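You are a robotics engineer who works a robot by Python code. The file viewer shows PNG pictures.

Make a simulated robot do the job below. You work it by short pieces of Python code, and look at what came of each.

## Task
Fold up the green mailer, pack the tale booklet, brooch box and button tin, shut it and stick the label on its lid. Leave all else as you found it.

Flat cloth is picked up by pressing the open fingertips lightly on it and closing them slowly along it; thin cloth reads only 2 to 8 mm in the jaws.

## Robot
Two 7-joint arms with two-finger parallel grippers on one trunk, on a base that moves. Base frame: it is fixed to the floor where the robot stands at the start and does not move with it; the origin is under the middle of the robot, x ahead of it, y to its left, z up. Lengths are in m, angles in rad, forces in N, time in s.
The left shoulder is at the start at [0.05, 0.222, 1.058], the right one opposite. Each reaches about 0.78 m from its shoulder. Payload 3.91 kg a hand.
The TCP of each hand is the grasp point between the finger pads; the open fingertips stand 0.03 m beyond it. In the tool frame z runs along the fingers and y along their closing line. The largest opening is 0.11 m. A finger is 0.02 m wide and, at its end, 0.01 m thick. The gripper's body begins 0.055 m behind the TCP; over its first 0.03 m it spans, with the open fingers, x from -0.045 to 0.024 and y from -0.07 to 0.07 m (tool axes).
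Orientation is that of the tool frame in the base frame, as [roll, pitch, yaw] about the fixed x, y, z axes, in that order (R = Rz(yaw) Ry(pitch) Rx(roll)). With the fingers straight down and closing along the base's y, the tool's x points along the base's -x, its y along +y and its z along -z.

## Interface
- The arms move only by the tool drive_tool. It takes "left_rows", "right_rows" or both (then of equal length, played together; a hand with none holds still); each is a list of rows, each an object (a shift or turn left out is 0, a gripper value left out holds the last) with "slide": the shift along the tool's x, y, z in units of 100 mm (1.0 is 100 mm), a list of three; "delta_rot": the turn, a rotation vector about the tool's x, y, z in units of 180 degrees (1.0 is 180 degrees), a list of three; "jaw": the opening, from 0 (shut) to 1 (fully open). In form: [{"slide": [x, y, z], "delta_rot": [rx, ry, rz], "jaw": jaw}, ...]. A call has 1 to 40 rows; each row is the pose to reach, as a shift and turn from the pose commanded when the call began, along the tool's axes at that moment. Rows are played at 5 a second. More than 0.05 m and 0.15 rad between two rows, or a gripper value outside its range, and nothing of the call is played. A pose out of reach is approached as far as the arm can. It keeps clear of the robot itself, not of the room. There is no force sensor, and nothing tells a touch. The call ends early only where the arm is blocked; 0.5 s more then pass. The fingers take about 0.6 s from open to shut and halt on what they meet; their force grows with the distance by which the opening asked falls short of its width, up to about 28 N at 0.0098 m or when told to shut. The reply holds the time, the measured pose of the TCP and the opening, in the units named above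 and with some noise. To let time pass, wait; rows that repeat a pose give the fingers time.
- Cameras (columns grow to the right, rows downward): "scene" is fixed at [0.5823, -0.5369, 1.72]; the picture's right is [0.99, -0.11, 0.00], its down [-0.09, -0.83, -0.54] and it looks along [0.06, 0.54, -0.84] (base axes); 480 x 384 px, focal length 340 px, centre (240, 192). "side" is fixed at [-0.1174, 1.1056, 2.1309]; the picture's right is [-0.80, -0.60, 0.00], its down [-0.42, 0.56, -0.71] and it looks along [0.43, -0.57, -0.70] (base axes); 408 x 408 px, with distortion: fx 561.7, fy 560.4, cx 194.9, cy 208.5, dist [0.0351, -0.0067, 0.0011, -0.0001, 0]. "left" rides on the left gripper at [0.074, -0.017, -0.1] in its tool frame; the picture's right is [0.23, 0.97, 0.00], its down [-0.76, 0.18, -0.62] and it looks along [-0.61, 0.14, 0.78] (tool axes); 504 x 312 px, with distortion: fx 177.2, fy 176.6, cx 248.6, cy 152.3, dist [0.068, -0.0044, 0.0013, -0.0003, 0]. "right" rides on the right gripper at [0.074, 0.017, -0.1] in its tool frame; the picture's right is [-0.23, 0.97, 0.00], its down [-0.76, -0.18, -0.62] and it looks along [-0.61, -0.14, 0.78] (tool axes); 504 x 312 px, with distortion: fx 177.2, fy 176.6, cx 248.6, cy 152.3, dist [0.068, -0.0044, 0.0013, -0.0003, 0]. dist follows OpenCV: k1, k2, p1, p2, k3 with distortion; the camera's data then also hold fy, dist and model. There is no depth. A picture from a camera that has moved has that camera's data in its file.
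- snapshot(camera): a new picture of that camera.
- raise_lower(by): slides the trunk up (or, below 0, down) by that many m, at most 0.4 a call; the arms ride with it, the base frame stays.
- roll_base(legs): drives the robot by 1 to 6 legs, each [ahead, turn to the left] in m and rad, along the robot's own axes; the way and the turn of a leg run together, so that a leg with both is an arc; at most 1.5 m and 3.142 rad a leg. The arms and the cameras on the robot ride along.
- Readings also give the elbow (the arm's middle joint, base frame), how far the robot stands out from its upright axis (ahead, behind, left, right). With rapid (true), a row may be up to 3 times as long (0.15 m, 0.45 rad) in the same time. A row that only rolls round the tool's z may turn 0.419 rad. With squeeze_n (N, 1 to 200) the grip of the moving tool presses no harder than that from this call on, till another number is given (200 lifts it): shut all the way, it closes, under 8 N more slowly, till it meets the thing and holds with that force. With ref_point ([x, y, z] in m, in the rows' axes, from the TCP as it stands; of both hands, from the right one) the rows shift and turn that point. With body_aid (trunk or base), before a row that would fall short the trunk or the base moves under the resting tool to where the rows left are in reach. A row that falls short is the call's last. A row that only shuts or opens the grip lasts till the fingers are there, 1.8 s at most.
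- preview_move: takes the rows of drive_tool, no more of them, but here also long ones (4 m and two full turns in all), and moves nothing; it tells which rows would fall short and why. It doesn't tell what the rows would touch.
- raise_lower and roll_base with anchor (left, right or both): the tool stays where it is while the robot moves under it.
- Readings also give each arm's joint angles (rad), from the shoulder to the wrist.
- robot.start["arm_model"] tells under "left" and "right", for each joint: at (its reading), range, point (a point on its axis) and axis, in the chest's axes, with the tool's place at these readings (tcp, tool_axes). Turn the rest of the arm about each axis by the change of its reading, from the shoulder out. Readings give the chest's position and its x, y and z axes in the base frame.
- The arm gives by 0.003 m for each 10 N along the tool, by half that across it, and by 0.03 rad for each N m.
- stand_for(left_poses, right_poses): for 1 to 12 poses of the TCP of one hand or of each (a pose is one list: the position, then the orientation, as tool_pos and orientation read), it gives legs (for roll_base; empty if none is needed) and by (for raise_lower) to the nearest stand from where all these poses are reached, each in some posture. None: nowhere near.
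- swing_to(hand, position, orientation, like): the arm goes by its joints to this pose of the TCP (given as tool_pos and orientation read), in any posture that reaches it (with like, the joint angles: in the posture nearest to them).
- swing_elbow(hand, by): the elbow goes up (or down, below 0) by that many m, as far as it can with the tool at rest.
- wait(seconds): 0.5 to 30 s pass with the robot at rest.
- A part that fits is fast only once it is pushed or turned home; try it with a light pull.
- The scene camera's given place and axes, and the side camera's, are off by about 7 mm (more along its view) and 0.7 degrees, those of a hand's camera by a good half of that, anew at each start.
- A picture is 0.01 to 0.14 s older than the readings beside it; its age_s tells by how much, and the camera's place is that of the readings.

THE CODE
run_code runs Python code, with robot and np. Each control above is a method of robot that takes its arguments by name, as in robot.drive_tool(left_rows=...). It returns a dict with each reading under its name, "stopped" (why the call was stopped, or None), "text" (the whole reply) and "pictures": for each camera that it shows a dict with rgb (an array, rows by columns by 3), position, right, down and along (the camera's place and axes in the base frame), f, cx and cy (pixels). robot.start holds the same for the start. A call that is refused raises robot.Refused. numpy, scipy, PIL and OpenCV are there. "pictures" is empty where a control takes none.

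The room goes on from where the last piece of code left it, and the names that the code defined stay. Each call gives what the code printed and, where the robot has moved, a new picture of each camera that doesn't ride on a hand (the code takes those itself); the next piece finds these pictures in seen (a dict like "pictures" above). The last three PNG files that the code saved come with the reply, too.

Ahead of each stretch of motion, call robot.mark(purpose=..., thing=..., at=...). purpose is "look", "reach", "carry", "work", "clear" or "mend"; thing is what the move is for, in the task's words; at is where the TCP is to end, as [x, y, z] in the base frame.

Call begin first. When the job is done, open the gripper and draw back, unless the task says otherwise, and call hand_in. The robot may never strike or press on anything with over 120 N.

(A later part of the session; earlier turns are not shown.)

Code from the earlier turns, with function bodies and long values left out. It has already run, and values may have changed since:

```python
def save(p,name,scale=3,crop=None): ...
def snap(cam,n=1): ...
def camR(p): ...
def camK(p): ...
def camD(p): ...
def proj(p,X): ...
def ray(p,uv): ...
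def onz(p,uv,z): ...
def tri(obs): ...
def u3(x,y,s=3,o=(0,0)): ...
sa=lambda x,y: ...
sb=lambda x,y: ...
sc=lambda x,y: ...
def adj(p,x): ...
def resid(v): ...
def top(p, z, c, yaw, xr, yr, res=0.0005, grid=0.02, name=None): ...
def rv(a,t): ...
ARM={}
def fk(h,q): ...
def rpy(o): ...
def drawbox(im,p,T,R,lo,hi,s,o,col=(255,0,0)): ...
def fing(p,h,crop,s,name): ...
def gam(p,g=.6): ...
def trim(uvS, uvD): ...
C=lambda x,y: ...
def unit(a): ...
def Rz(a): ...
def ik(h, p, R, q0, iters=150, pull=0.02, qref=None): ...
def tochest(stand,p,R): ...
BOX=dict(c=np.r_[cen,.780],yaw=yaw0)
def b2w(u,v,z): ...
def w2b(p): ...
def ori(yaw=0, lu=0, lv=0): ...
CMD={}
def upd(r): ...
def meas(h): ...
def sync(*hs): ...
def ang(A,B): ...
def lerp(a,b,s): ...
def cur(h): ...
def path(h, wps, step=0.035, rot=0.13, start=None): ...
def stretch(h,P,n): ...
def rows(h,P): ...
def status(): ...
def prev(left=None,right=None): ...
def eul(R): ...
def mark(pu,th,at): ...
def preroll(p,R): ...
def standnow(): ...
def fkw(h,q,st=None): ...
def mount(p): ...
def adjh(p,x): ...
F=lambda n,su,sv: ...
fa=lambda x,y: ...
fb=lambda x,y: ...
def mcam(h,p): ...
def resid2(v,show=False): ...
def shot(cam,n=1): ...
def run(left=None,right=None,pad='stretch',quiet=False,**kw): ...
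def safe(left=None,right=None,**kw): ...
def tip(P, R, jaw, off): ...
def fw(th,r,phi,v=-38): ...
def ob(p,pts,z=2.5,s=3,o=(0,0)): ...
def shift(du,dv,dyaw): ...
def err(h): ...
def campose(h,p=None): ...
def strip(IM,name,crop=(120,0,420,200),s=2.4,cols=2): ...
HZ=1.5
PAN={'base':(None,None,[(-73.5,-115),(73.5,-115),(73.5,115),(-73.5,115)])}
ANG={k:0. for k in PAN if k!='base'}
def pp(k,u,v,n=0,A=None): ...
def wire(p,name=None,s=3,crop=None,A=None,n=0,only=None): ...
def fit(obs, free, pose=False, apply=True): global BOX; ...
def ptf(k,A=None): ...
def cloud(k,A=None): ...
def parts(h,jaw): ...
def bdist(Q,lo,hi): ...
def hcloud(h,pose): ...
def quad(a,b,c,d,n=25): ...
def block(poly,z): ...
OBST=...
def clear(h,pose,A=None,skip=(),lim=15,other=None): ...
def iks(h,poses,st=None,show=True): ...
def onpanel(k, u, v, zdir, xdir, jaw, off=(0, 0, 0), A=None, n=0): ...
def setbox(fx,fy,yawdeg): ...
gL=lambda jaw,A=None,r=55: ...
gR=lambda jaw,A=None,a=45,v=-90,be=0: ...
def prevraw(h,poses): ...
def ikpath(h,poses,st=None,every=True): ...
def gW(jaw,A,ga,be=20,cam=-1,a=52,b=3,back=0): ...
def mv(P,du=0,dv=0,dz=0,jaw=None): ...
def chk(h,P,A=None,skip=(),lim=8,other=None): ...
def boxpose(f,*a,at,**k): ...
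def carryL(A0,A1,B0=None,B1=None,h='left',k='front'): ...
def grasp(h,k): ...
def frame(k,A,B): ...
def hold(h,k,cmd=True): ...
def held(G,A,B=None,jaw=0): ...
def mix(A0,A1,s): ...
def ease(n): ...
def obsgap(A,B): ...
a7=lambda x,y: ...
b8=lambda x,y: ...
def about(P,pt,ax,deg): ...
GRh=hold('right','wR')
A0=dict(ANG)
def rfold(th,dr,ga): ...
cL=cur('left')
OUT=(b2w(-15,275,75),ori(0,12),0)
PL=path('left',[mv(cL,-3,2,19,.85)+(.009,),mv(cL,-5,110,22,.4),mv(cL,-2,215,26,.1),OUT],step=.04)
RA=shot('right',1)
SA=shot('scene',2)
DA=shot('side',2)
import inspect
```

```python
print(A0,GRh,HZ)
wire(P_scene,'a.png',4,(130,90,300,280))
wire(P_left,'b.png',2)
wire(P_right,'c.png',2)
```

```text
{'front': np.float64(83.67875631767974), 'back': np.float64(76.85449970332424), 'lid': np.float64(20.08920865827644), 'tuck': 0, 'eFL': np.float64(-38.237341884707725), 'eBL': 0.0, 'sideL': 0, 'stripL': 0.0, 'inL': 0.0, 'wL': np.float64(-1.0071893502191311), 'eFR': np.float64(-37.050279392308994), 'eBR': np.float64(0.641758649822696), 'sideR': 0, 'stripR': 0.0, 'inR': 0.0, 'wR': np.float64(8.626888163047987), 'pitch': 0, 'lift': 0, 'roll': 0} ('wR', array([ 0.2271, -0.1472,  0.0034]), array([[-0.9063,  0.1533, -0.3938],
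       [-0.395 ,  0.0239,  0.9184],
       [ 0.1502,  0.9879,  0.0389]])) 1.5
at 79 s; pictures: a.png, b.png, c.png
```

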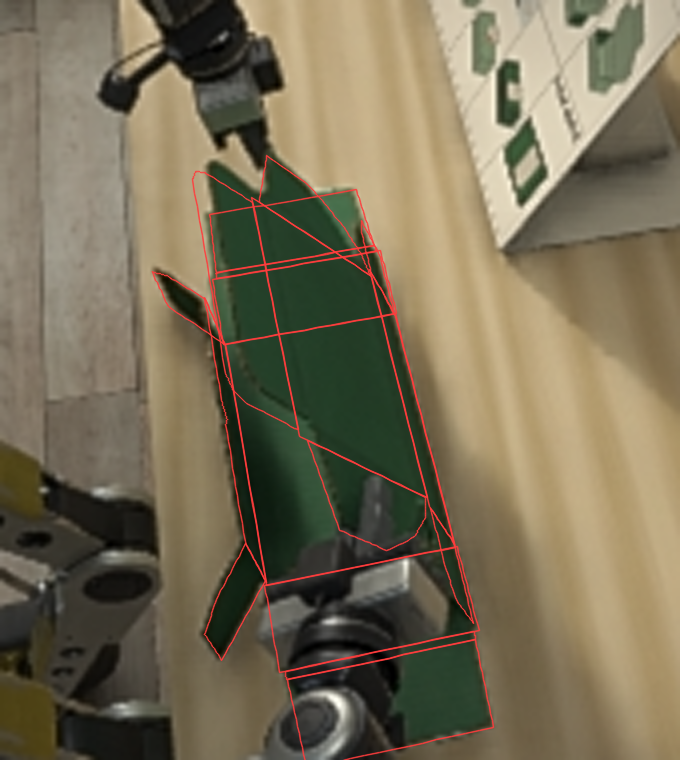

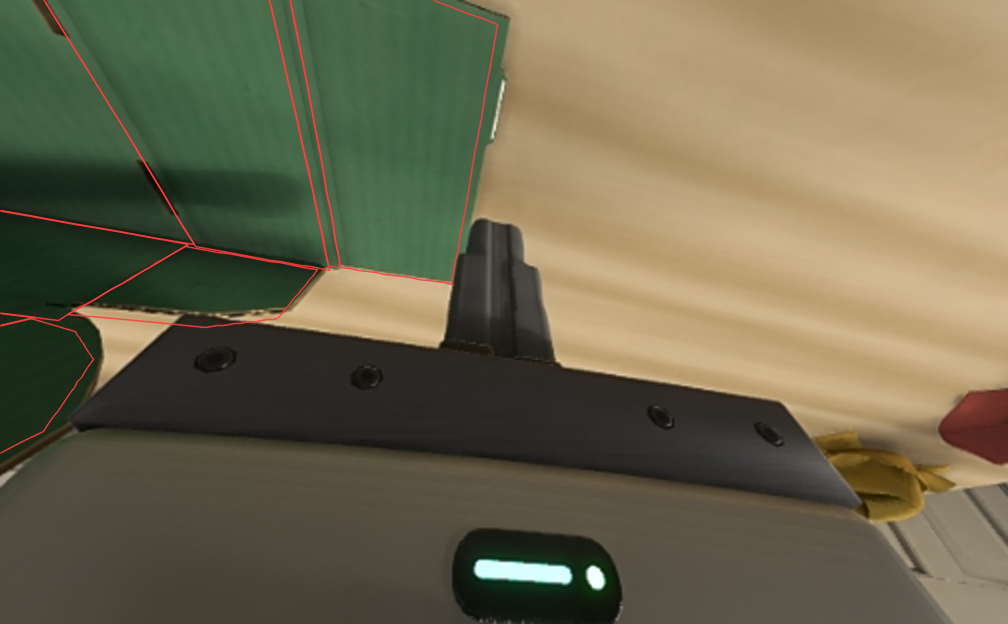

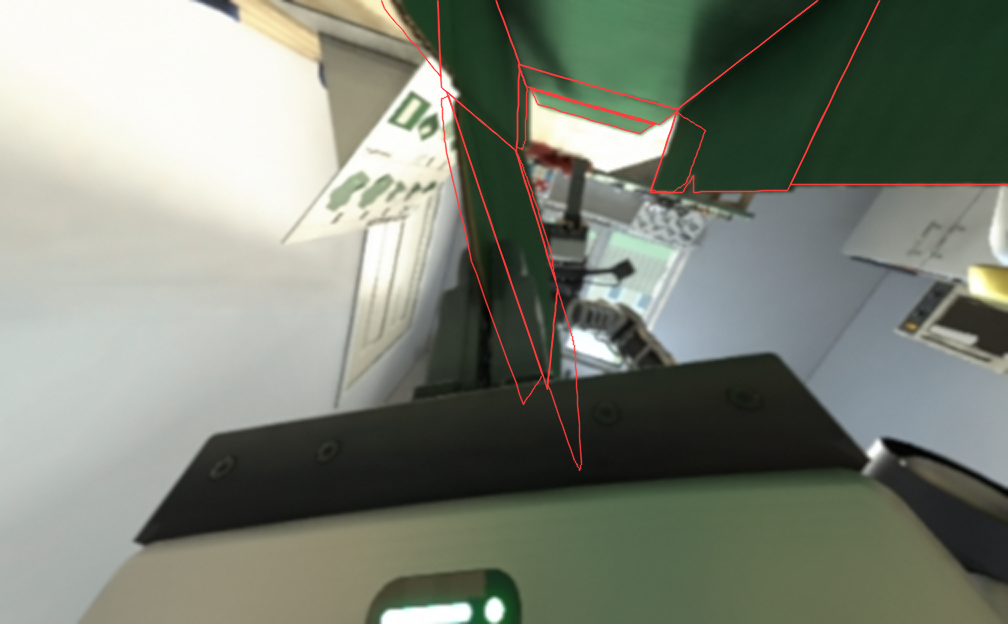

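```python
At=dict(ANG,back=109,lid=12)
wire(P_scene,'a.png',4,(130,90,300,280),A=At)
wire(P_left,'b.png',2,A=At)
print(w2b(CMD['right'][0]))
for th in (100,105,110,115,120,125,130,135,140):
    P,A=rfold(th,2.5,0)
    A2=dict(A,back=th+3,lid=12)
    print(th,np.round(w2b(P[0])),clear('right',P,A2,skip=('wR',),lim=25))
```

```text
[   3.0737 -146.9649  131.8136]
100 [  19. -147.  140.] ['f+/lid 11', 'f-/lid 10']
105 [   7. -147.  135.] ['f+/lid 11', 'f-/lid 10']
110 [  -4. -147.  128.] ['f+/lid 11', 'f-/lid 10']
115 [ -15. -147.  121.] ['f+/lid 11', 'f-/lid 10']
120 [ -25. -147.  113.] ['f+/lid 11', 'f-/lid 10']
125 [ -34. -147.  104.] ['f+/lid 11', 'f-/lid 10']
130 [ -43. -147.   94.] ['f+/lid 11', 'f-/lid 10', 'cam/inR 25']
135 [ -50. -147.   84.] ['f+/lid 11', 'f-/lid 10', 'body/eFR 20', 'cam/inR 17', 'cam/brooch 20', 'table 17']
140 [ -57. -147.   73.] ['f+/front 21', 'f+/lid 11', 'f-/lid 10', 'f+/eFR 21', 'body/eFR 20', 'body/stripR 25', 'body/inR 22', 'cam/inR 9', 'wrist/brooch 18', 'cam/brooch 9', 'brk/brooch 19', 'table 9']
at 79 s; pictures: a.png, b.png
```

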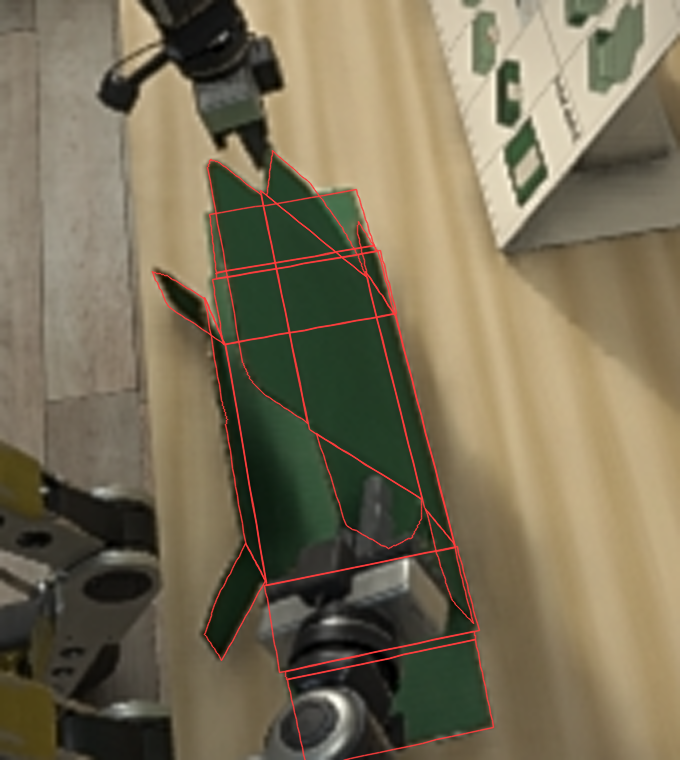

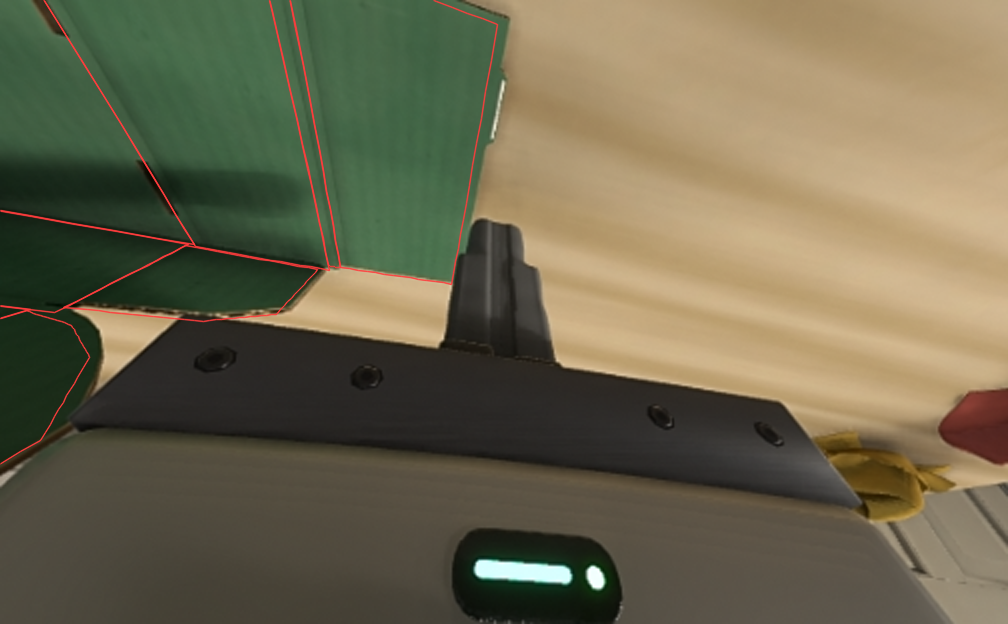

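```python
ANG.update(back=109,lid=12)
def bw(th,r=58,v=35,R=None,n=0):
    R=ori(-90,0,-15) if R is None else R
    return tip(pp('back',73.5+r,v,-1.5-n,dict(ANG,back=th)),R,0,(8,-9,29.5))
PR=[rfold(th,2.5,ga)[0] for th,ga in zip(np.linspace(106.5,131,7)[1:],np.linspace(3,0,6))]
A1=dict(ANG,back=134,lid=12,eBL=-30,eBR=-30)
Lw=[tip((30,235,95),ori(-40,0,-8),0,(0,0,30)),tip((48,150,112),ori(-80,0,-15),0,(0,0,30)),tip((48,60,85),ori(-90,0,-15),0,(0,0,30)),bw(134,n=6)]
PL=path('left',Lw)
print(len(PL))
for i,x in enumerate(PL):
    th=109+25*min(1,(i+1)/6); print(i,np.round(w2b(x[0])),clear('left',x,dict(A1,back=th),lim=20))
q=ikpath('left',Lw)
print(ARM['left']['rng'],ARM['right']['rng'])
PRr=PR+[PR[-1]]*(len(PL)-len(PR))
prev(PL,PRr)
```

```text
16
0 [ -7. 269.  83.] []
1 [  0. 263.  92.] []
2 [  8. 257. 100.] []
3 [ 15. 251. 109.] []
4 [ 23. 245. 117.] []
5 [ 30. 238. 125.] []
6 [ 33. 224. 128.] []
7 [ 36. 210. 131.] []
8 [ 40. 196. 133.] []
9 [ 43. 182. 136.] []
10 [ 46. 168. 139.] []
11 [ 48. 148. 138.] []
12 [ 48. 117. 129.] []
13 [ 48.  85. 119.] []
14 [ 48.  58. 103.] []
15 [48. 35. 79.] ['f+/back 14', 'f-/back 7', 'f-/lid 14']
left [ 30. 239. 125.] [ 1.36  1.08 -1.48  1.98  1.53 -1.42  0.21] err 0.000 elbow [0.35 0.5  1.11]
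left [ 48. 158. 141.] [ 1.41  0.89 -1.48  1.92  1.59 -1.34 -0.37] err 0.000 elbow [0.4  0.47 1.11]
left [ 48.  68. 114.] [ 1.38  0.62 -1.54  1.83  1.49 -1.29 -0.35] err 0.000 elbow [0.45 0.41 1.09]
left [48. 35. 79.] [ 1.31  0.5  -1.57  1.75  1.41 -1.24 -0.32] err 0.000 elbow [0.47 0.39 1.07]
[[-1.1519  2.9671]
 [-0.4014  2.5656]
 [-2.5656  2.5656]
 [ 0.0349  2.5133]
 [-2.8623  2.8623]
 [-2.0071  2.0071]
 [-3.002   3.002 ]] [[-1.1519  2.9671]
 [-0.4014  2.5656]
 [-2.5656  2.5656]
 [ 0.0349  2.5133]
 [-2.8623  2.8623]
 [-2.0071  2.0071]
 [-3.002   3.002 ]]
every row is in reach
at 79 s; pictures: scene, side
```

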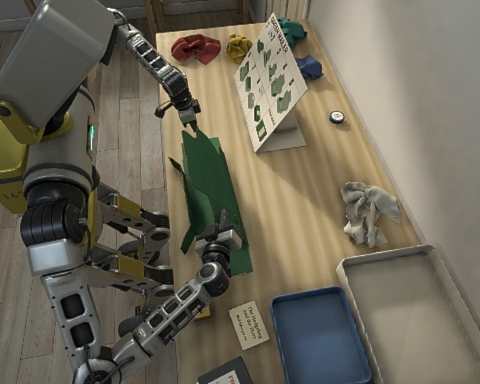

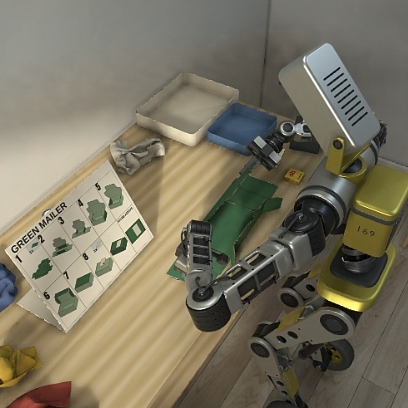

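```python
q=ikpath('right',[PR[0],PR[-1]])
st=standnow(); print(np.round(fkw('right',q,st)[2],3))
PR=[rfold(th,2.5,ga)[0] for th,ga in zip(106.5+24.5*ease(9),np.linspace(3,0,9))]
PRr=PR+[PR[-1]]*(len(PL)-len(PR))
mark('work','back wall of the green mailer',PR[-1][0])
safe(PL[:14],PRr[:14])
ANG.update(back=134,lid=12)
S=shot('scene',4); L=shot('left',3); R_=shot('right',3)
wire(S,'a.png',4,(110,90,300,300)); wire(L,'b.png',2); wire(R_,'c.png',2)
```

```text
right [  -7. -147.  126.] [-0.03  0.93 -0.26  2.04  1.98 -0.85 -1.79] err 0.000 elbow [ 0.3  -0.44  0.96]
right [ -44. -147.   92.] [-0.32  0.66 -0.02  2.07  1.86 -0.97 -2.26] err 0.000 elbow [ 0.22 -0.39  0.91]
[[ 0.256 -0.143  1.139]
 [ 0.263 -0.207  1.139]
 [ 0.246 -0.263  1.072]
 [ 0.225 -0.393  0.909]
 [ 0.315 -0.366  0.9  ]
 [ 0.494 -0.289  0.915]
 [ 0.506 -0.236  0.902]]
left box [ 47.2  84.4 120.3] err [-0.8 -0.6  1.1] rot [0.2 0.3 0.4] w 0.0 q [ 1.4   0.66 -1.54  1.85  1.52 -1.29 -0.34]
right box [ -44.7 -146.7   96.6] err [-0.5  0.5  4.5] rot [ 0.8 -1.5  0. ] w 0.0028 q [-0.32  0.84 -0.14  2.08  2.05 -0.79 -2.4 ]
t 82.7 base [0.1923, 0.0076, 0.097] chest [0.1914, 0.0079, 1.1396]
at 83 s; pictures: scene, side, a.png, b.png, c.png
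```

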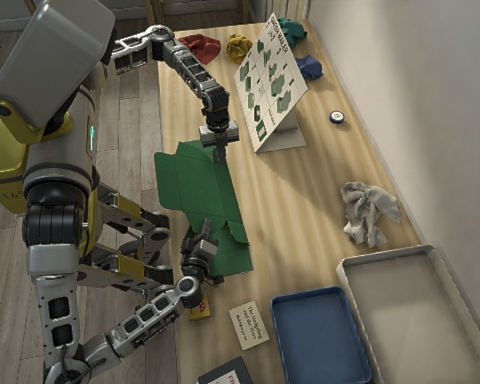

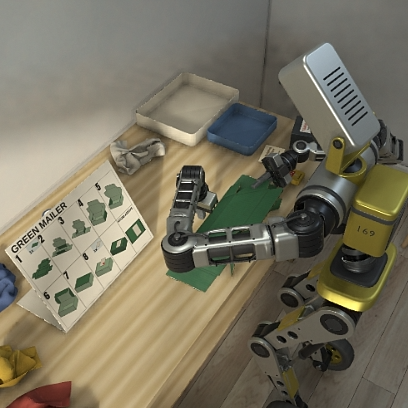

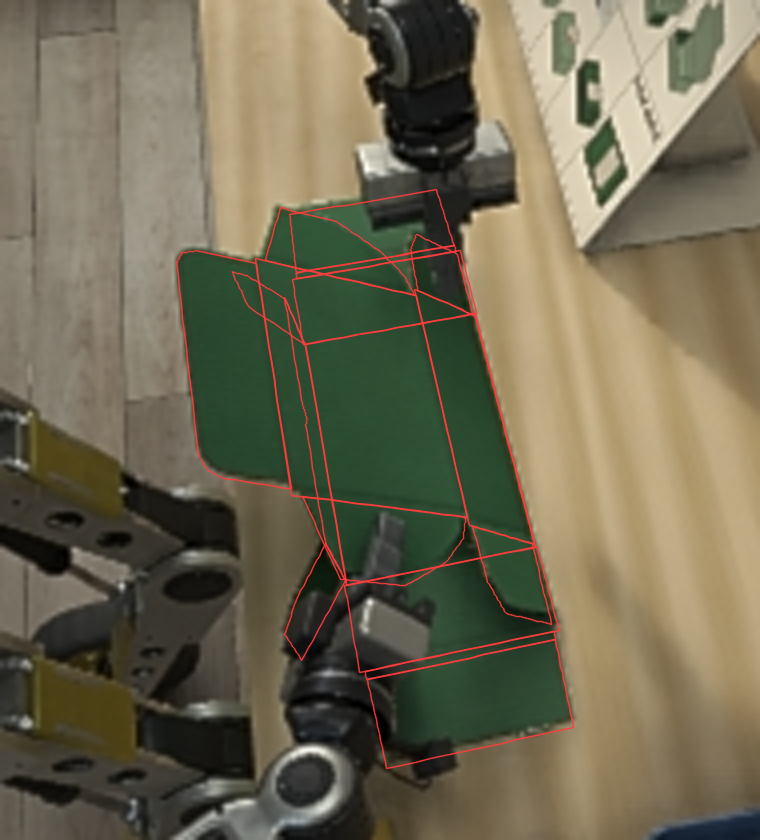

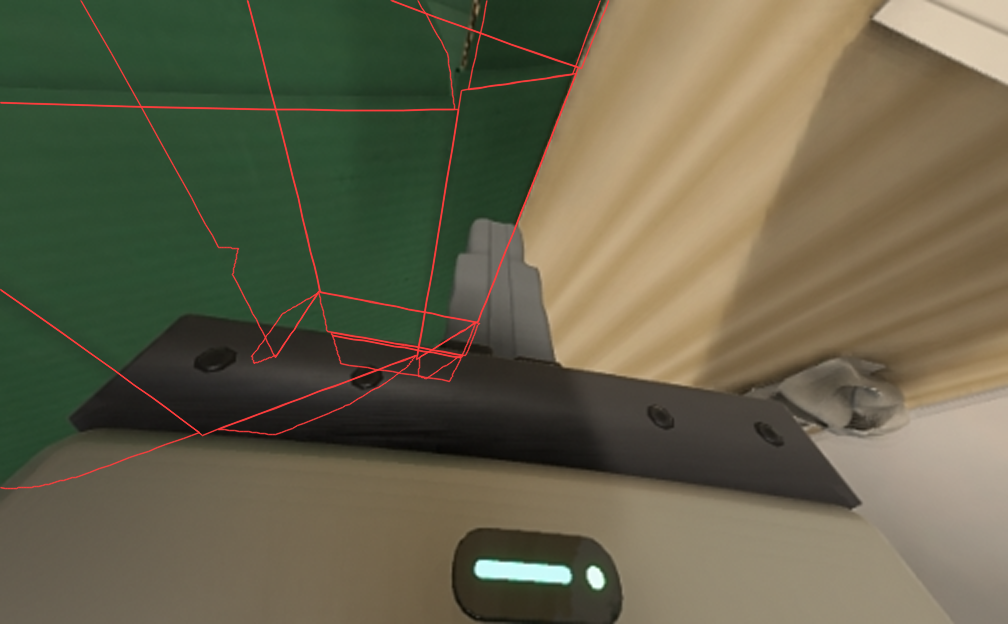

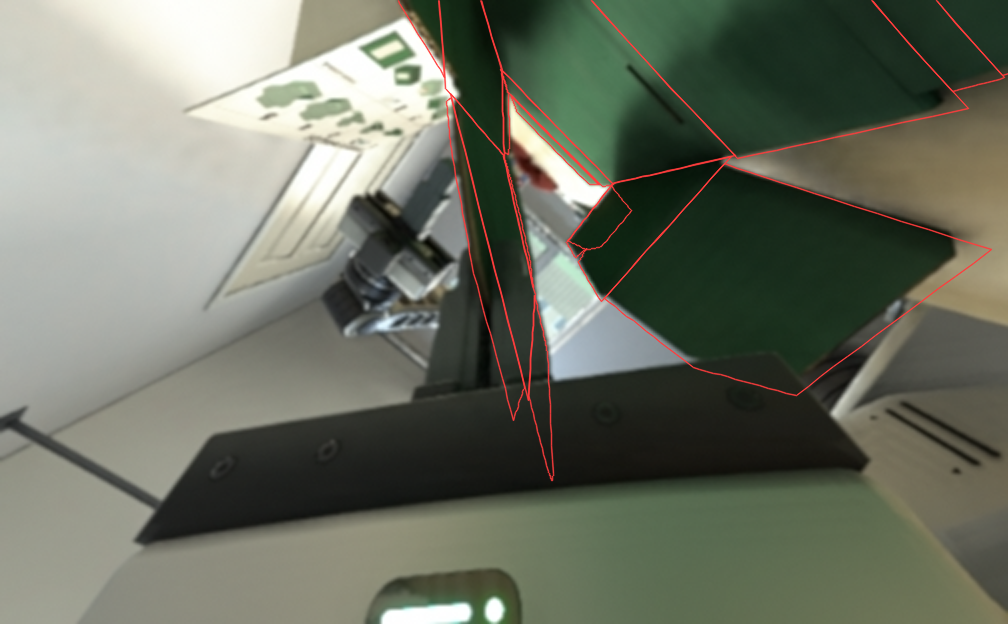

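```python
P0=cur('right')
Pa=(P0[0]+np.array([0,0,.003]),P0[1],.28)
Pb=(Pa[0]-P0[1][:,2]*.062+np.array([0,0,.004]),P0[1],.28)
Rwait=tip((0,-205,120),ori(90,0,25),0,(0,0,30))
Rw=[Pa,Pb,Rwait]
q=ikpath('right',Rw)
PR1=path('right',Rw)
print(len(PR1))
for i,x in enumerate(PR1): print(i,np.round(w2b(x[0])),round(x[2],2),clear('right',x,dict(ANG,back=136 if i<4 else 150,eBR=-40),lim=15))
PL1=path('left',[bw(134,n=8),bw(136)+(.012,)])
print(len(PL1))
for th in (140,150,160,165): print(th,clear('left',bw(th),dict(ANG,back=th,lid=min(12,152-th),eBL=-90),lim=15))
```

```text
right [ -44. -147.   95.] [-0.31  0.8  -0.11  2.08  1.97 -0.84 -2.31] err 0.000 elbow [ 0.24 -0.42  0.93]
right [ -64. -204.  113.] [-0.44  0.63  0.26  2.09  1.95 -1.18 -2.29] err 0.000 elbow [ 0.2  -0.39  0.92]
right [   0. -218.  147.] [ 0.67  1.05 -0.62  2.05  1.58 -1.55 -0.8 ] err 0.000 elbow [ 0.4  -0.45  1.03]
12
0 [ -46. -152.   97.] 0.28 ['f+/wR 9', 'g+/wR 8']
1 [ -57. -183.  106.] 0.28 ['f+/wR 6']
2 [ -62. -205.  114.] 0.27 ['f+/wR 8']
3 [ -55. -206.  118.] 0.24 ['f+/wR 10']
4 [ -49. -207.  121.] 0.21 []
5 [ -42. -209.  125.] 0.18 []
6 [ -35. -210.  129.] 0.15 []
7 [ -28. -212.  132.] 0.12 []
8 [ -21. -213.  136.] 0.09 []
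9 [ -14. -215.  140.] 0.06 []
10 [  -7. -216.  144.] 0.03 []
11 [   0. -218.  147.] 0.0 []
3
140 ['f+/back 7', 'f-/back 2', 'f-/lid 11']
150 ['f+/back 6', 'f-/back 2', 'f-/lid 12']
160 ['f+/back 4', 'f-/back 2', 'f-/lid 13']
165 ['f+/back 3', 'f-/back 2', 'f-/lid 13']
at 83 s; pictures: none, as the robot has not moved
```

```python
PL1=path('left',[bw(134,n=10),bw(136.5)+(.007,)])
mark('reach','back wall of the green mailer',PL1[-1][0])
safe(PL1,None)
Pb2=(Pb[0]-P0[1][:,2]*.008,P0[1],.28)
PR1=[Pa]+path('right',[Pb2,Rwait],start=Pa)
n=len(PR1); k=4
PL2=[bw(136.5)]*k+[bw(t) for t in 136.5+(158-136.5)*ease(n-k)]
mark('work','back wall of the green mailer',PL2[-1][0])
safe(PL2,PR1)
ANG.update(back=155,lid=3)
S=shot('scene',4); L=shot('left',3); R_=shot('right',3)
wire(S,'a.png',4,(110,90,300,300)); wire(L,'b.png',2); wire(R_,'c.png',2)
```

```text
left box [42.1 35.3 73.3] err [0.6 0.4 0.2] rot [-0.   0.3  0.4] w 0.0 q [ 1.31  0.51 -1.59  1.77  1.4  -1.22 -0.29]
right box [ -44.9 -146.7   96.4] err [-0.7  0.5  4.3] rot [ 0.8 -1.5  0. ] w 0.0028 q [-0.32  0.84 -0.14  2.08  2.05 -0.79 -2.4 ]
t 83.9 base [0.1924, 0.0076, 0.097] chest [0.1915, 0.0078, 1.1396]
left box [32.3 34.  66.6] err [ 3.  -0.9 11.4] rot [-0.4 -0.4  0.4] w 0.0 q [ 1.31  0.52 -1.62  1.8   1.37 -1.19 -0.26]
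right box [  -1.5 -218.7  145.4] err [-1.5 -1.  -1.8] rot [-0.2  0.4 -0.3] w 0.0 q [ 0.64  1.04 -0.57  2.05  1.57 -1.58 -0.79]
t 87.0 base [0.1924, 0.0076, 0.097] chest [0.1922, 0.0097, 1.139]
at 89 s; pictures: scene, side, a.png, b.png, c.png
```

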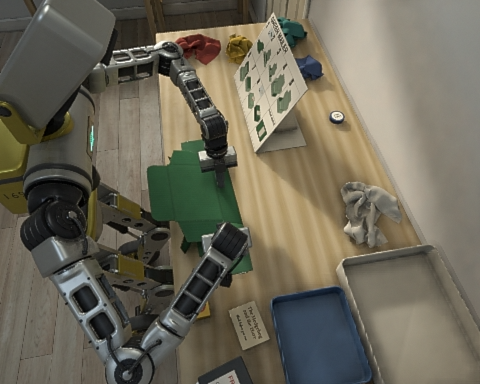

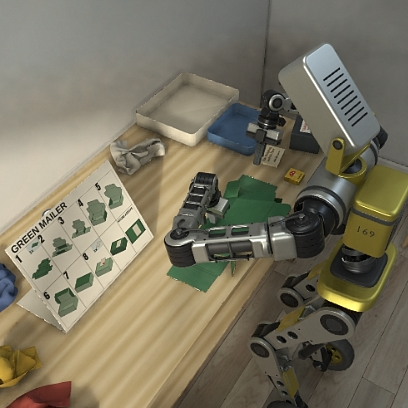

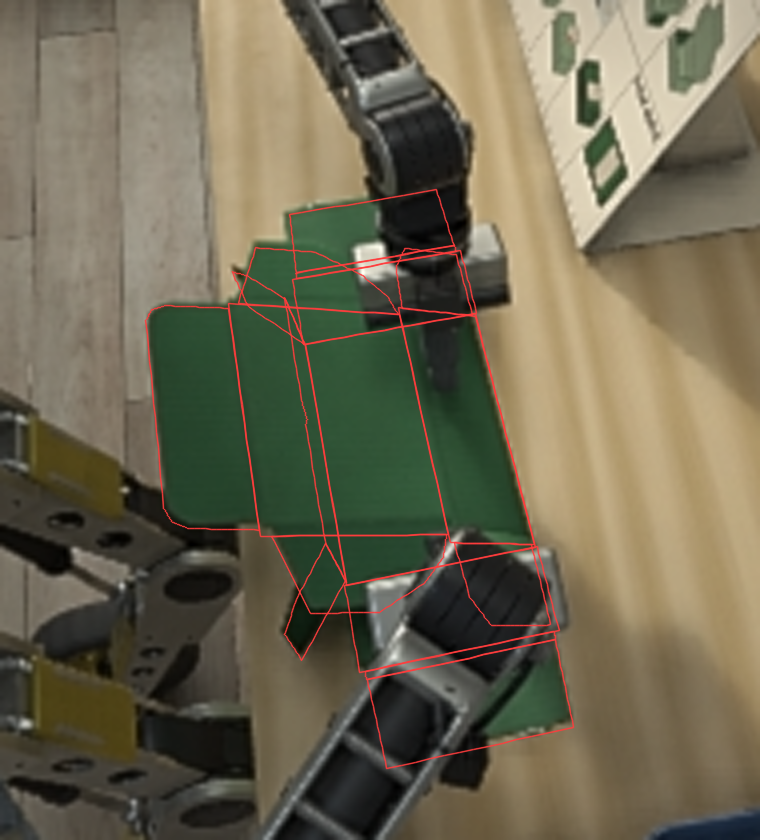

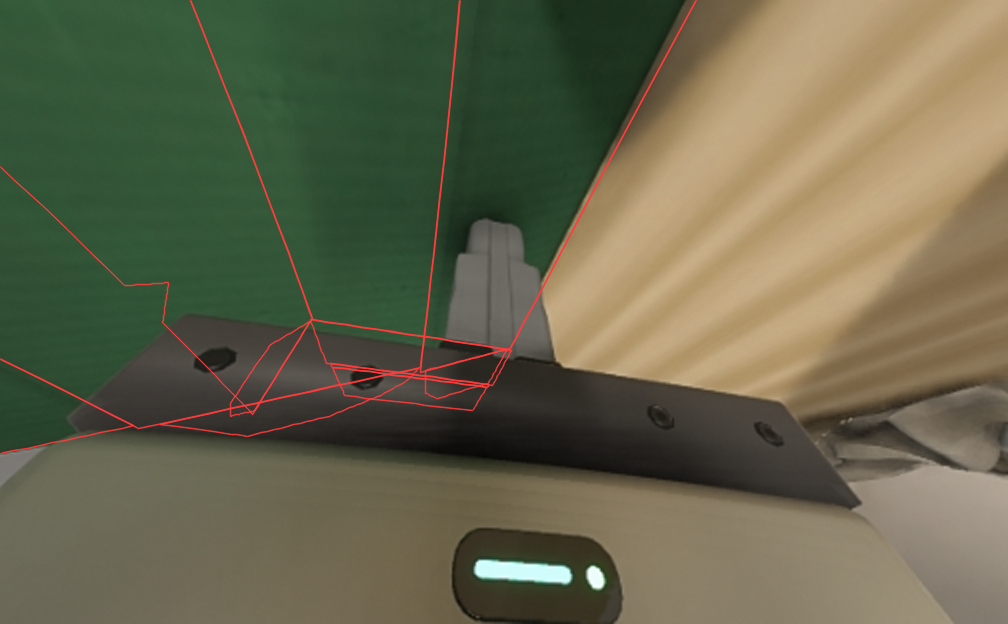

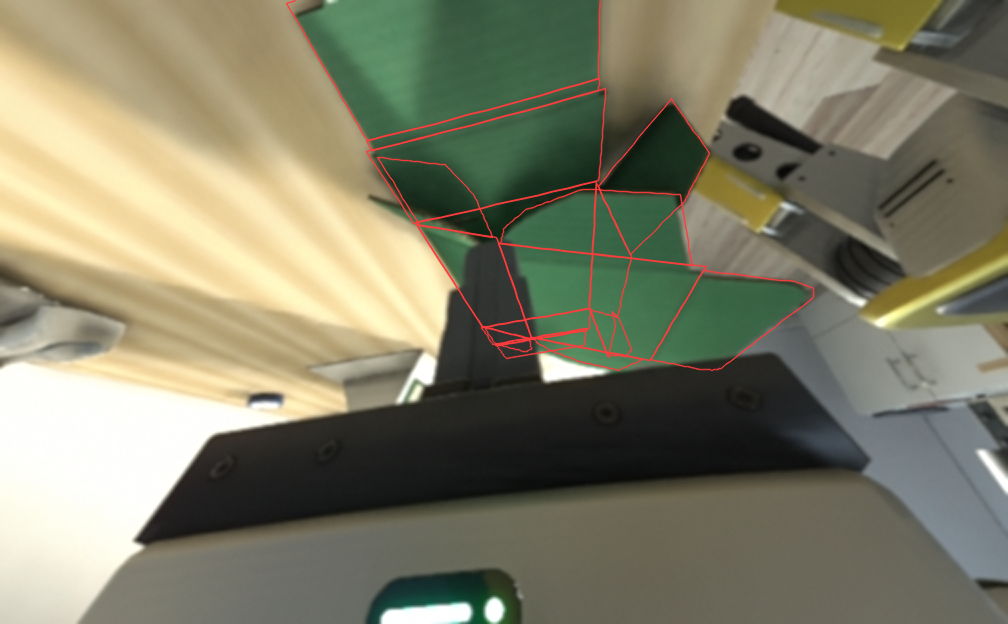

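```python
At=dict(ANG,back=147,lid=11,eBR=-85,eBL=-85)
D=shot('side',4)
save(R_,'a.png',5,(150,50,350,200))
save(S,'b.png',8,(170,130,260,250))
wire(D,'c.png',7,(160,170,280,300),A=At)
p,R=meas('left'); t=w2b(p+R@np.array([8,-9,29.5])/1000); print(t, np.degrees(np.arctan2(t[2]-1.5,t[0]-73.5)), np.hypot(t[2]-1.5,t[0]-73.5))
```

```text
[23.4672 33.826  35.9781] 145.42894474177209 60.762006656745115
at 89 s; pictures: a.png, b.png, c.png
```

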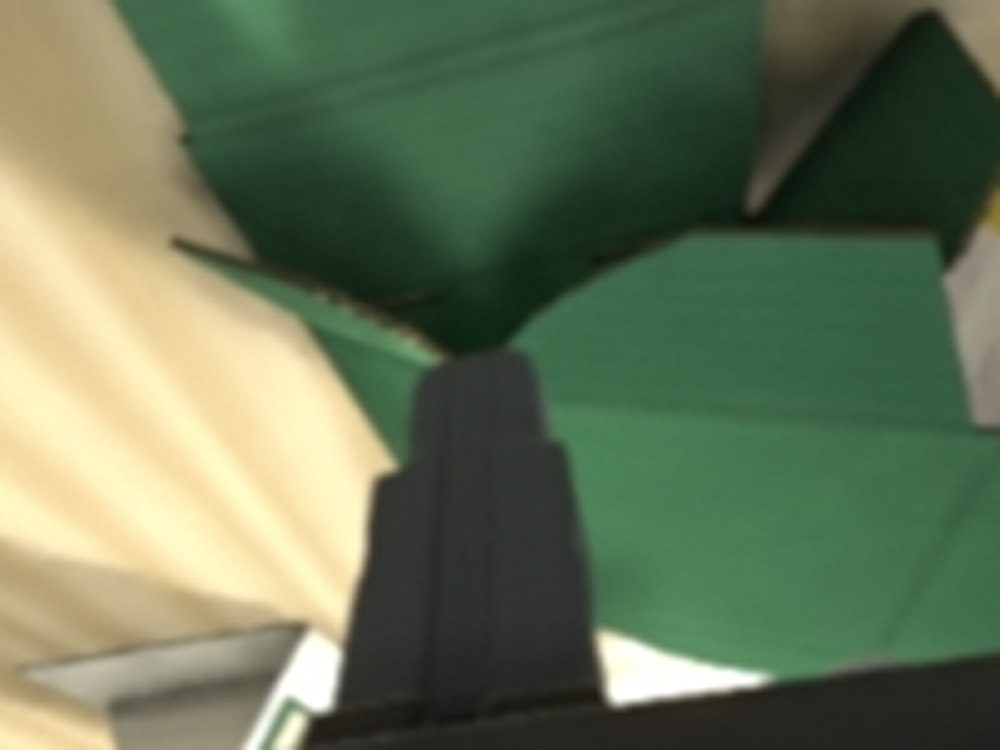

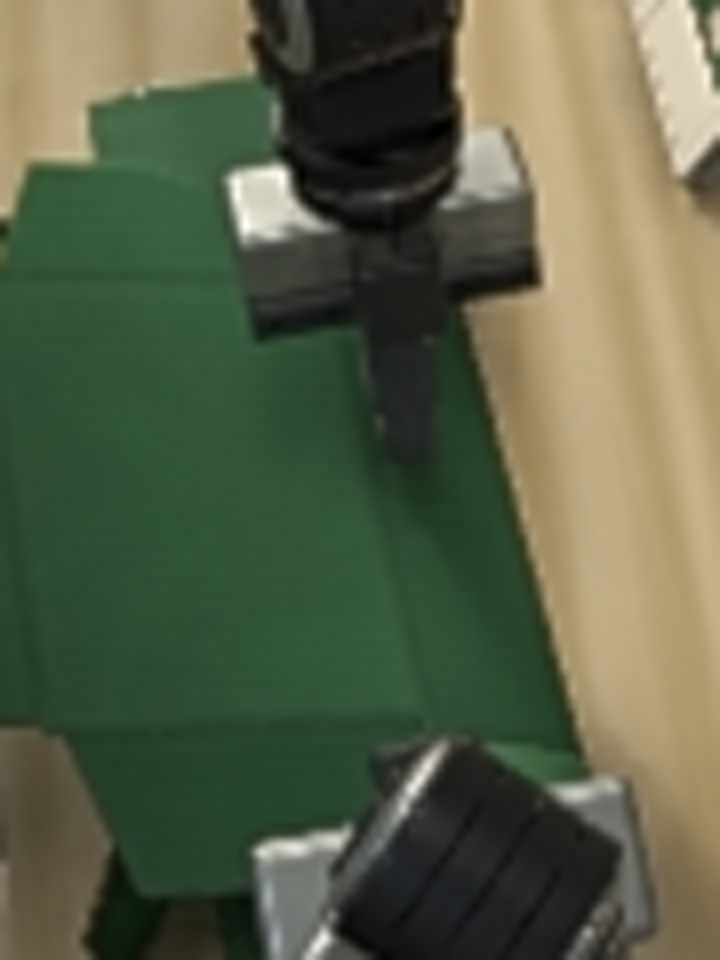

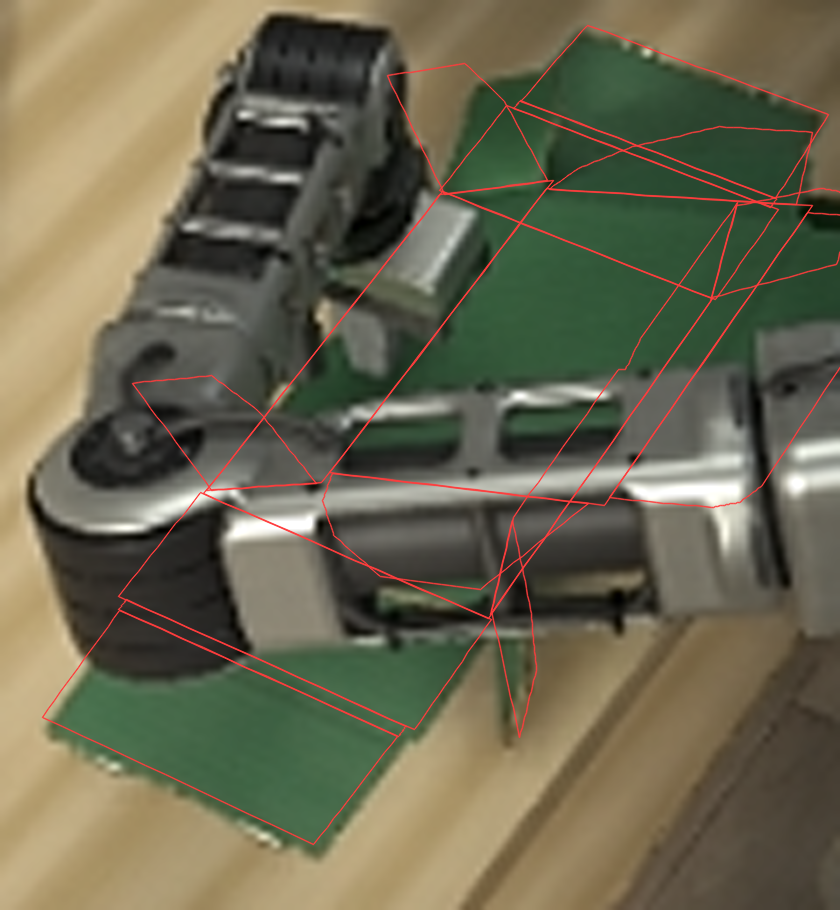

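```python
Rh=ori(90,0,30)
Hr=lambda z:tip((0,-180,z),Rh,0,(9,0,29.5))
PR=path('right',[Hr(14),Hr(-2.5)+(.007,)])
At=dict(ANG,back=148,lid=9,eBR=-40,eBL=-40)
chk('right',PR,At,skip=('sideR','stripR','inR'),lim=14)
for th in (150,130,110,90,75): print(th,clear('right',Hr(2),dict(At,back=th,lid=5),skip=('sideR','stripR','inR'),lim=20))
n=len(PR); PL=[bw(158)]*(n-4)+[bw(t) for t in (160,162,164,165)]
mark('work','back wall of the green mailer',PL[-1][0])
safe(PL,PR)
p,R=meas('left'); t=w2b(p+R@np.array([8,-9,29.5])/1000); print(t, np.degrees(np.arctan2(t[2]-1.5,t[0]-73.5)), np.hypot(t[2]-1.5,t[0]-73.5))
S=shot('scene',4); L=shot('left',3); R_=shot('right',3)
At=dict(ANG,back=153,lid=5,eBR=-50,eBL=-50)
wire(S,'a.png',4,(110,90,300,300),A=At); wire(R_,'c.png',2,A=At)
```

```text
right 3 ['table 9']
right 4 ['table 3']
right 5 ['table -3']
150 ['table 1']
130 ['box/wR 13', 'table 1']
110 ['box/wR 20', 'table 1']
90 ['table 1']
75 ['table 1']
left box [31.1 33.1 60.4] err [ 4.2 -1.8 11.9] rot [-0.2 -0.7  0.4] w 0.0 q [ 1.3   0.52 -1.63  1.8   1.36 -1.18 -0.25]
right box [  -1.6 -186.3   33.6] err [-1.6  0.7  6.1] rot [ 0.4 -0.1  0.1] w 0.0 q [ 0.42  0.93 -0.68  1.92  1.4  -1.31 -0.96]
t 90.5 base [0.1923, 0.0076, 0.097] chest [0.1886, 0.0099, 1.138]
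[22.437  33.0242 29.7274] 151.0663555077361 58.34568179883493
at 96 s; pictures: scene, side, a.png, c.png
```

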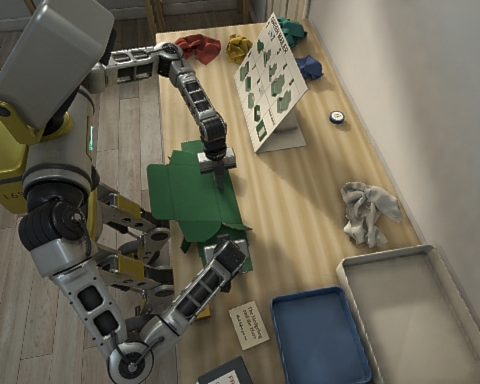

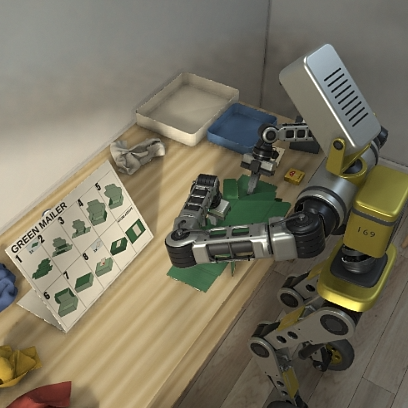

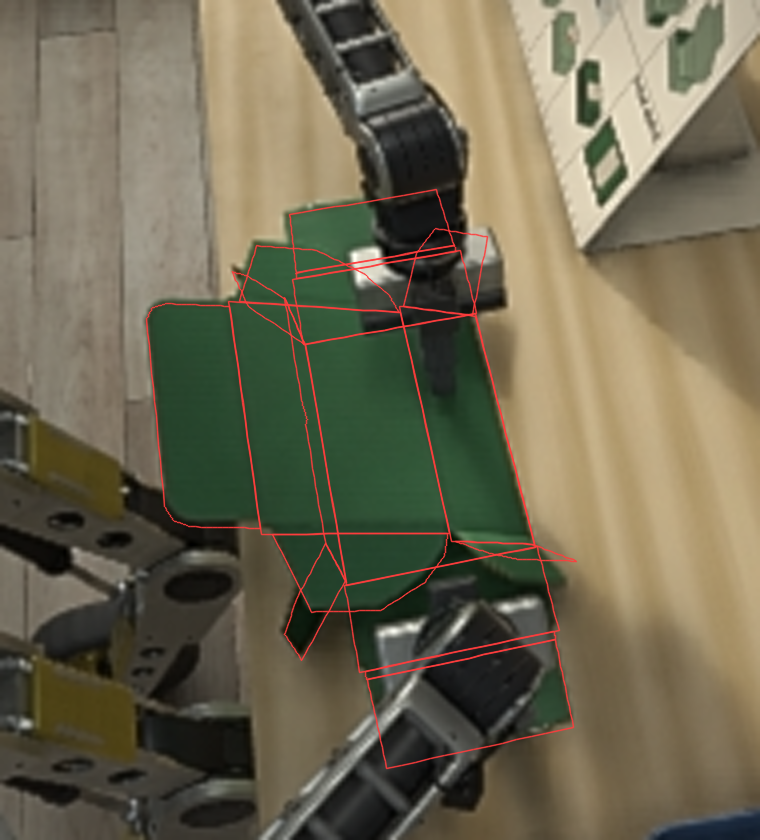

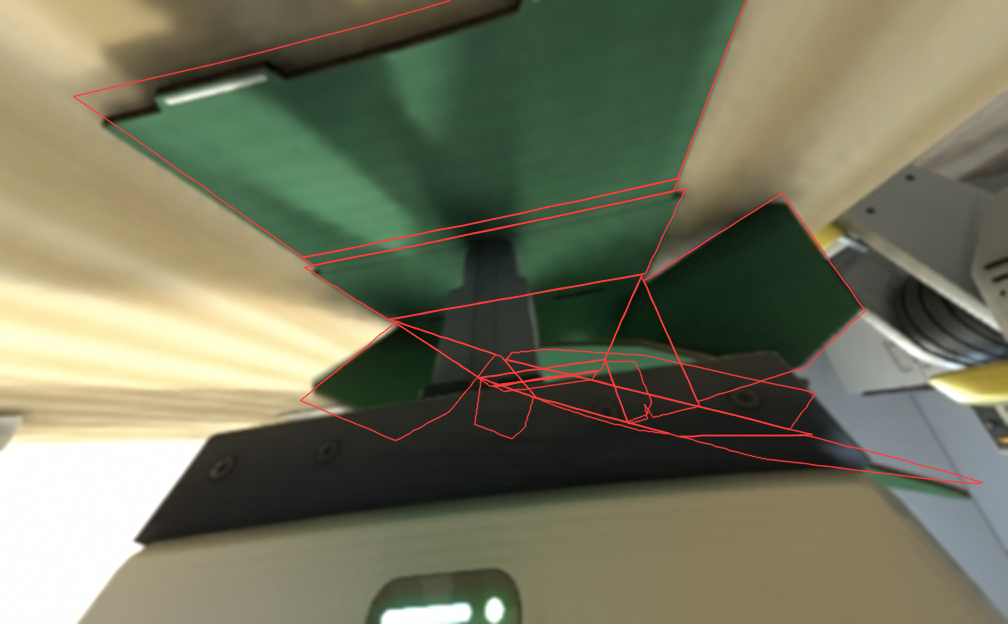

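```python
T0=lambda P,R:tip(P,R,0,(0,0,30))
Ar=dict(ANG,back=78,lid=3,eBL=-10,eBR=-10)
arc=[bw(t) for t in (158,150,141,132,123)]
Lw=[T0((85,40,72),ori(-90,0,-15)),T0((135,45,88),ori(-90,0,-17)),T0((172,70,100),ori(-90,0,-22)),T0((176,120,103),ori(-90,0,-28))]
PL=arc+path('left',Lw,start=arc[-1],step=.022)
for i,x in enumerate(PL[5:]): print(i,np.round(w2b(x[0])),clear('left',x,Ar,lim=25))
q=ikpath('left',[arc[-1]]+Lw)
st=standnow(); J=fkw('left',q,st)[2]; print(np.round([w2b(j) for j in J]))
```

```text
0 [70. 42. 92.] ['f+/back 7', 'f-/back 16', 'g+/back 22', 'f+/lid 9', 'f-/lid 19', 'g+/lid 7', 'g-/lid 22', 'body/lid -24', 'box/lid 12', 'wrist/lid -4', 'body/tuck 7', 'wrist/tuck -1', 'body/wL 12', 'wrist/wL -4']
1 [ 88.  48. 102.] ['f+/back -1', 'f-/back 1', 'f+/lid -5', 'f-/lid 1', 'g+/lid -7', 'g-/lid 6', 'body/lid -24', 'box/lid -3', 'wrist/lid -11', 'body/tuck -1', 'box/tuck 5', 'wrist/tuck -17', 'body/wL 5', 'wrist/wL -3', 'cam/wL 13']
2 [108.  51. 108.] ['f+/back 20', 'f-/back 11', 'f+/lid 13', 'f-/lid 3', 'g+/lid 5', 'g-/lid -7', 'body/lid -22', 'box/lid -10', 'wrist/lid -5', 'brk/lid 9', 'body/tuck -7', 'box/tuck -2', 'wrist/tuck -34', 'brk/tuck 11', 'body/wL 2', 'wrist/wL 3', 'cam/wL -5', 'brk/wL 9']
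3 [128.  53. 115.] ['f-/lid 22', 'g+/lid 24', 'g-/lid 9', 'body/lid -23', 'box/lid -3', 'wrist/lid 2', 'brk/lid 3', 'body/tuck -11', 'box/tuck -3', 'wrist/tuck -34', 'brk/tuck 8', 'body/wL 0', 'wrist/wL 10', 'cam/wL -14', 'brk/wL 10']
4 [146.  62. 120.] ['body/lid -24', 'box/lid 15', 'wrist/lid 9', 'brk/lid 18', 'body/tuck -16', 'box/tuck 13', 'wrist/tuck -16', 'brk/tuck 22', 'body/wL -10', 'wrist/wL 17', 'cam/wL 1', 'brk/wL 20']
5 [163.  75. 125.] ['body/lid -16', 'wrist/lid 21', 'body/tuck -16', 'wrist/tuck 1', 'body/wL -15', 'cam/wL 19']
6 [173.  91. 128.] ['body/lid -5', 'body/tuck 1', 'wrist/tuck 13', 'body/wL -5']
7 [174. 113. 129.] ['body/lid 9', 'body/tuck 24', 'body/wL -2', 'body/card 24']
8 [176. 134. 129.] ['body/wL -0', 'body/card 23']
left [52. 35. 82.] [ 1.32  0.49 -1.56  1.72  1.42 -1.25 -0.34] err 0.000 elbow [0.47 0.38 1.07]
left [ 85.  48. 101.] [ 1.36  0.49 -1.52  1.61  1.49 -1.29 -0.45] err 0.000 elbow [0.47 0.38 1.08]
left [135.  54. 117.] [ 1.38  0.44 -1.47  1.39  1.57 -1.31 -0.63] err 0.000 elbow [0.48 0.37 1.09]
left [172.  81. 128.] [ 1.37  0.45 -1.41  1.22  1.66 -1.31 -0.84] err 0.000 elbow [0.48 0.37 1.09]
left [176. 134. 129.] [ 1.31  0.59 -1.33  1.23  1.74 -1.31 -0.99] err 0.000 elbow [0.45 0.41 1.08]
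[[-322.  167.  358.]
 [-321.  231.  358.]
 [-249.  280.  339.]
 [ -69.  377.  297.]
 [  17.  338.  294.]
 [ 176.  223.  297.]
 [ 176.  197.  249.]]
at 96 s; pictures: none, as the robot has not moved
```

```python
Lw=[T0((85,40,74),ori(-90,0,-15)),T0((140,45,108),ori(-90,0,-17)),T0((192,70,130),ori(-90,0,-22)),T0((192,140,128),ori(-90,0,-29))]
PL=arc+path('left',Lw,start=arc[-1],step=.024)
for i,x in enumerate(PL[9:]): print(i,np.round(w2b(x[0])),clear('left',x,Ar,lim=25))
mark('clear','back wall of the green mailer',PL[-1][0])
safe(PL,None)
ANG.update(back=78,lid=3,eBL=-10,eBR=-10)
S=shot('scene',4); L=shot('left',3); R_=shot('right',3); D=shot('side',4)
wire(S,'a.png',4,(130,90,320,300)); wire(L,'b.png',2); wire(D,'c.png',6,(140,140,290,300))
```

```text
0 [143.  55. 138.] ['g-/lid 19', 'body/lid -23', 'box/lid 12', 'wrist/lid 25', 'body/tuck -24', 'box/tuck 7', 'wrist/tuck -20', 'brk/tuck 12', 'body/wL 4', 'cam/wL 8']
1 [162.  65. 145.] ['body/lid -17', 'body/tuck -20', 'box/tuck 24', 'wrist/tuck -2', 'body/wL -6', 'cam/wL 23']
2 [180.  75. 153.] ['body/lid 1', 'body/tuck -6', 'wrist/tuck 17', 'body/wL 2']
3 [192.  89. 157.] ['body/lid 13', 'body/tuck 8', 'body/wL 15']
4 [192. 111. 156.] ['body/lid 15', 'body/tuck 17', 'body/wL 18', 'body/card 23']
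5 [192. 133. 155.] ['body/wL 22', 'body/card 22']
6 [192. 155. 154.] ['body/card 22']
left box [190.7 154.5 155.6] err [-1.3  0.   1.4] rot [ 0.4 -0.2  0.1] w 0.0 q [ 1.38  0.61 -1.35  1.16  1.82 -1.35 -1.06]
right box [  -1.3 -186.3   33.6] err [-1.3  0.6  6.1] rot [0.5 0.1 0.2] w 0.0 q [ 0.42  0.93 -0.67  1.92  1.4  -1.31 -0.96]
t 100.4 base [0.1923, 0.0076, 0.097] chest [0.1908, 0.0095, 1.1379]
at 100 s; pictures: scene, side, a.png, b.png, c.png
```

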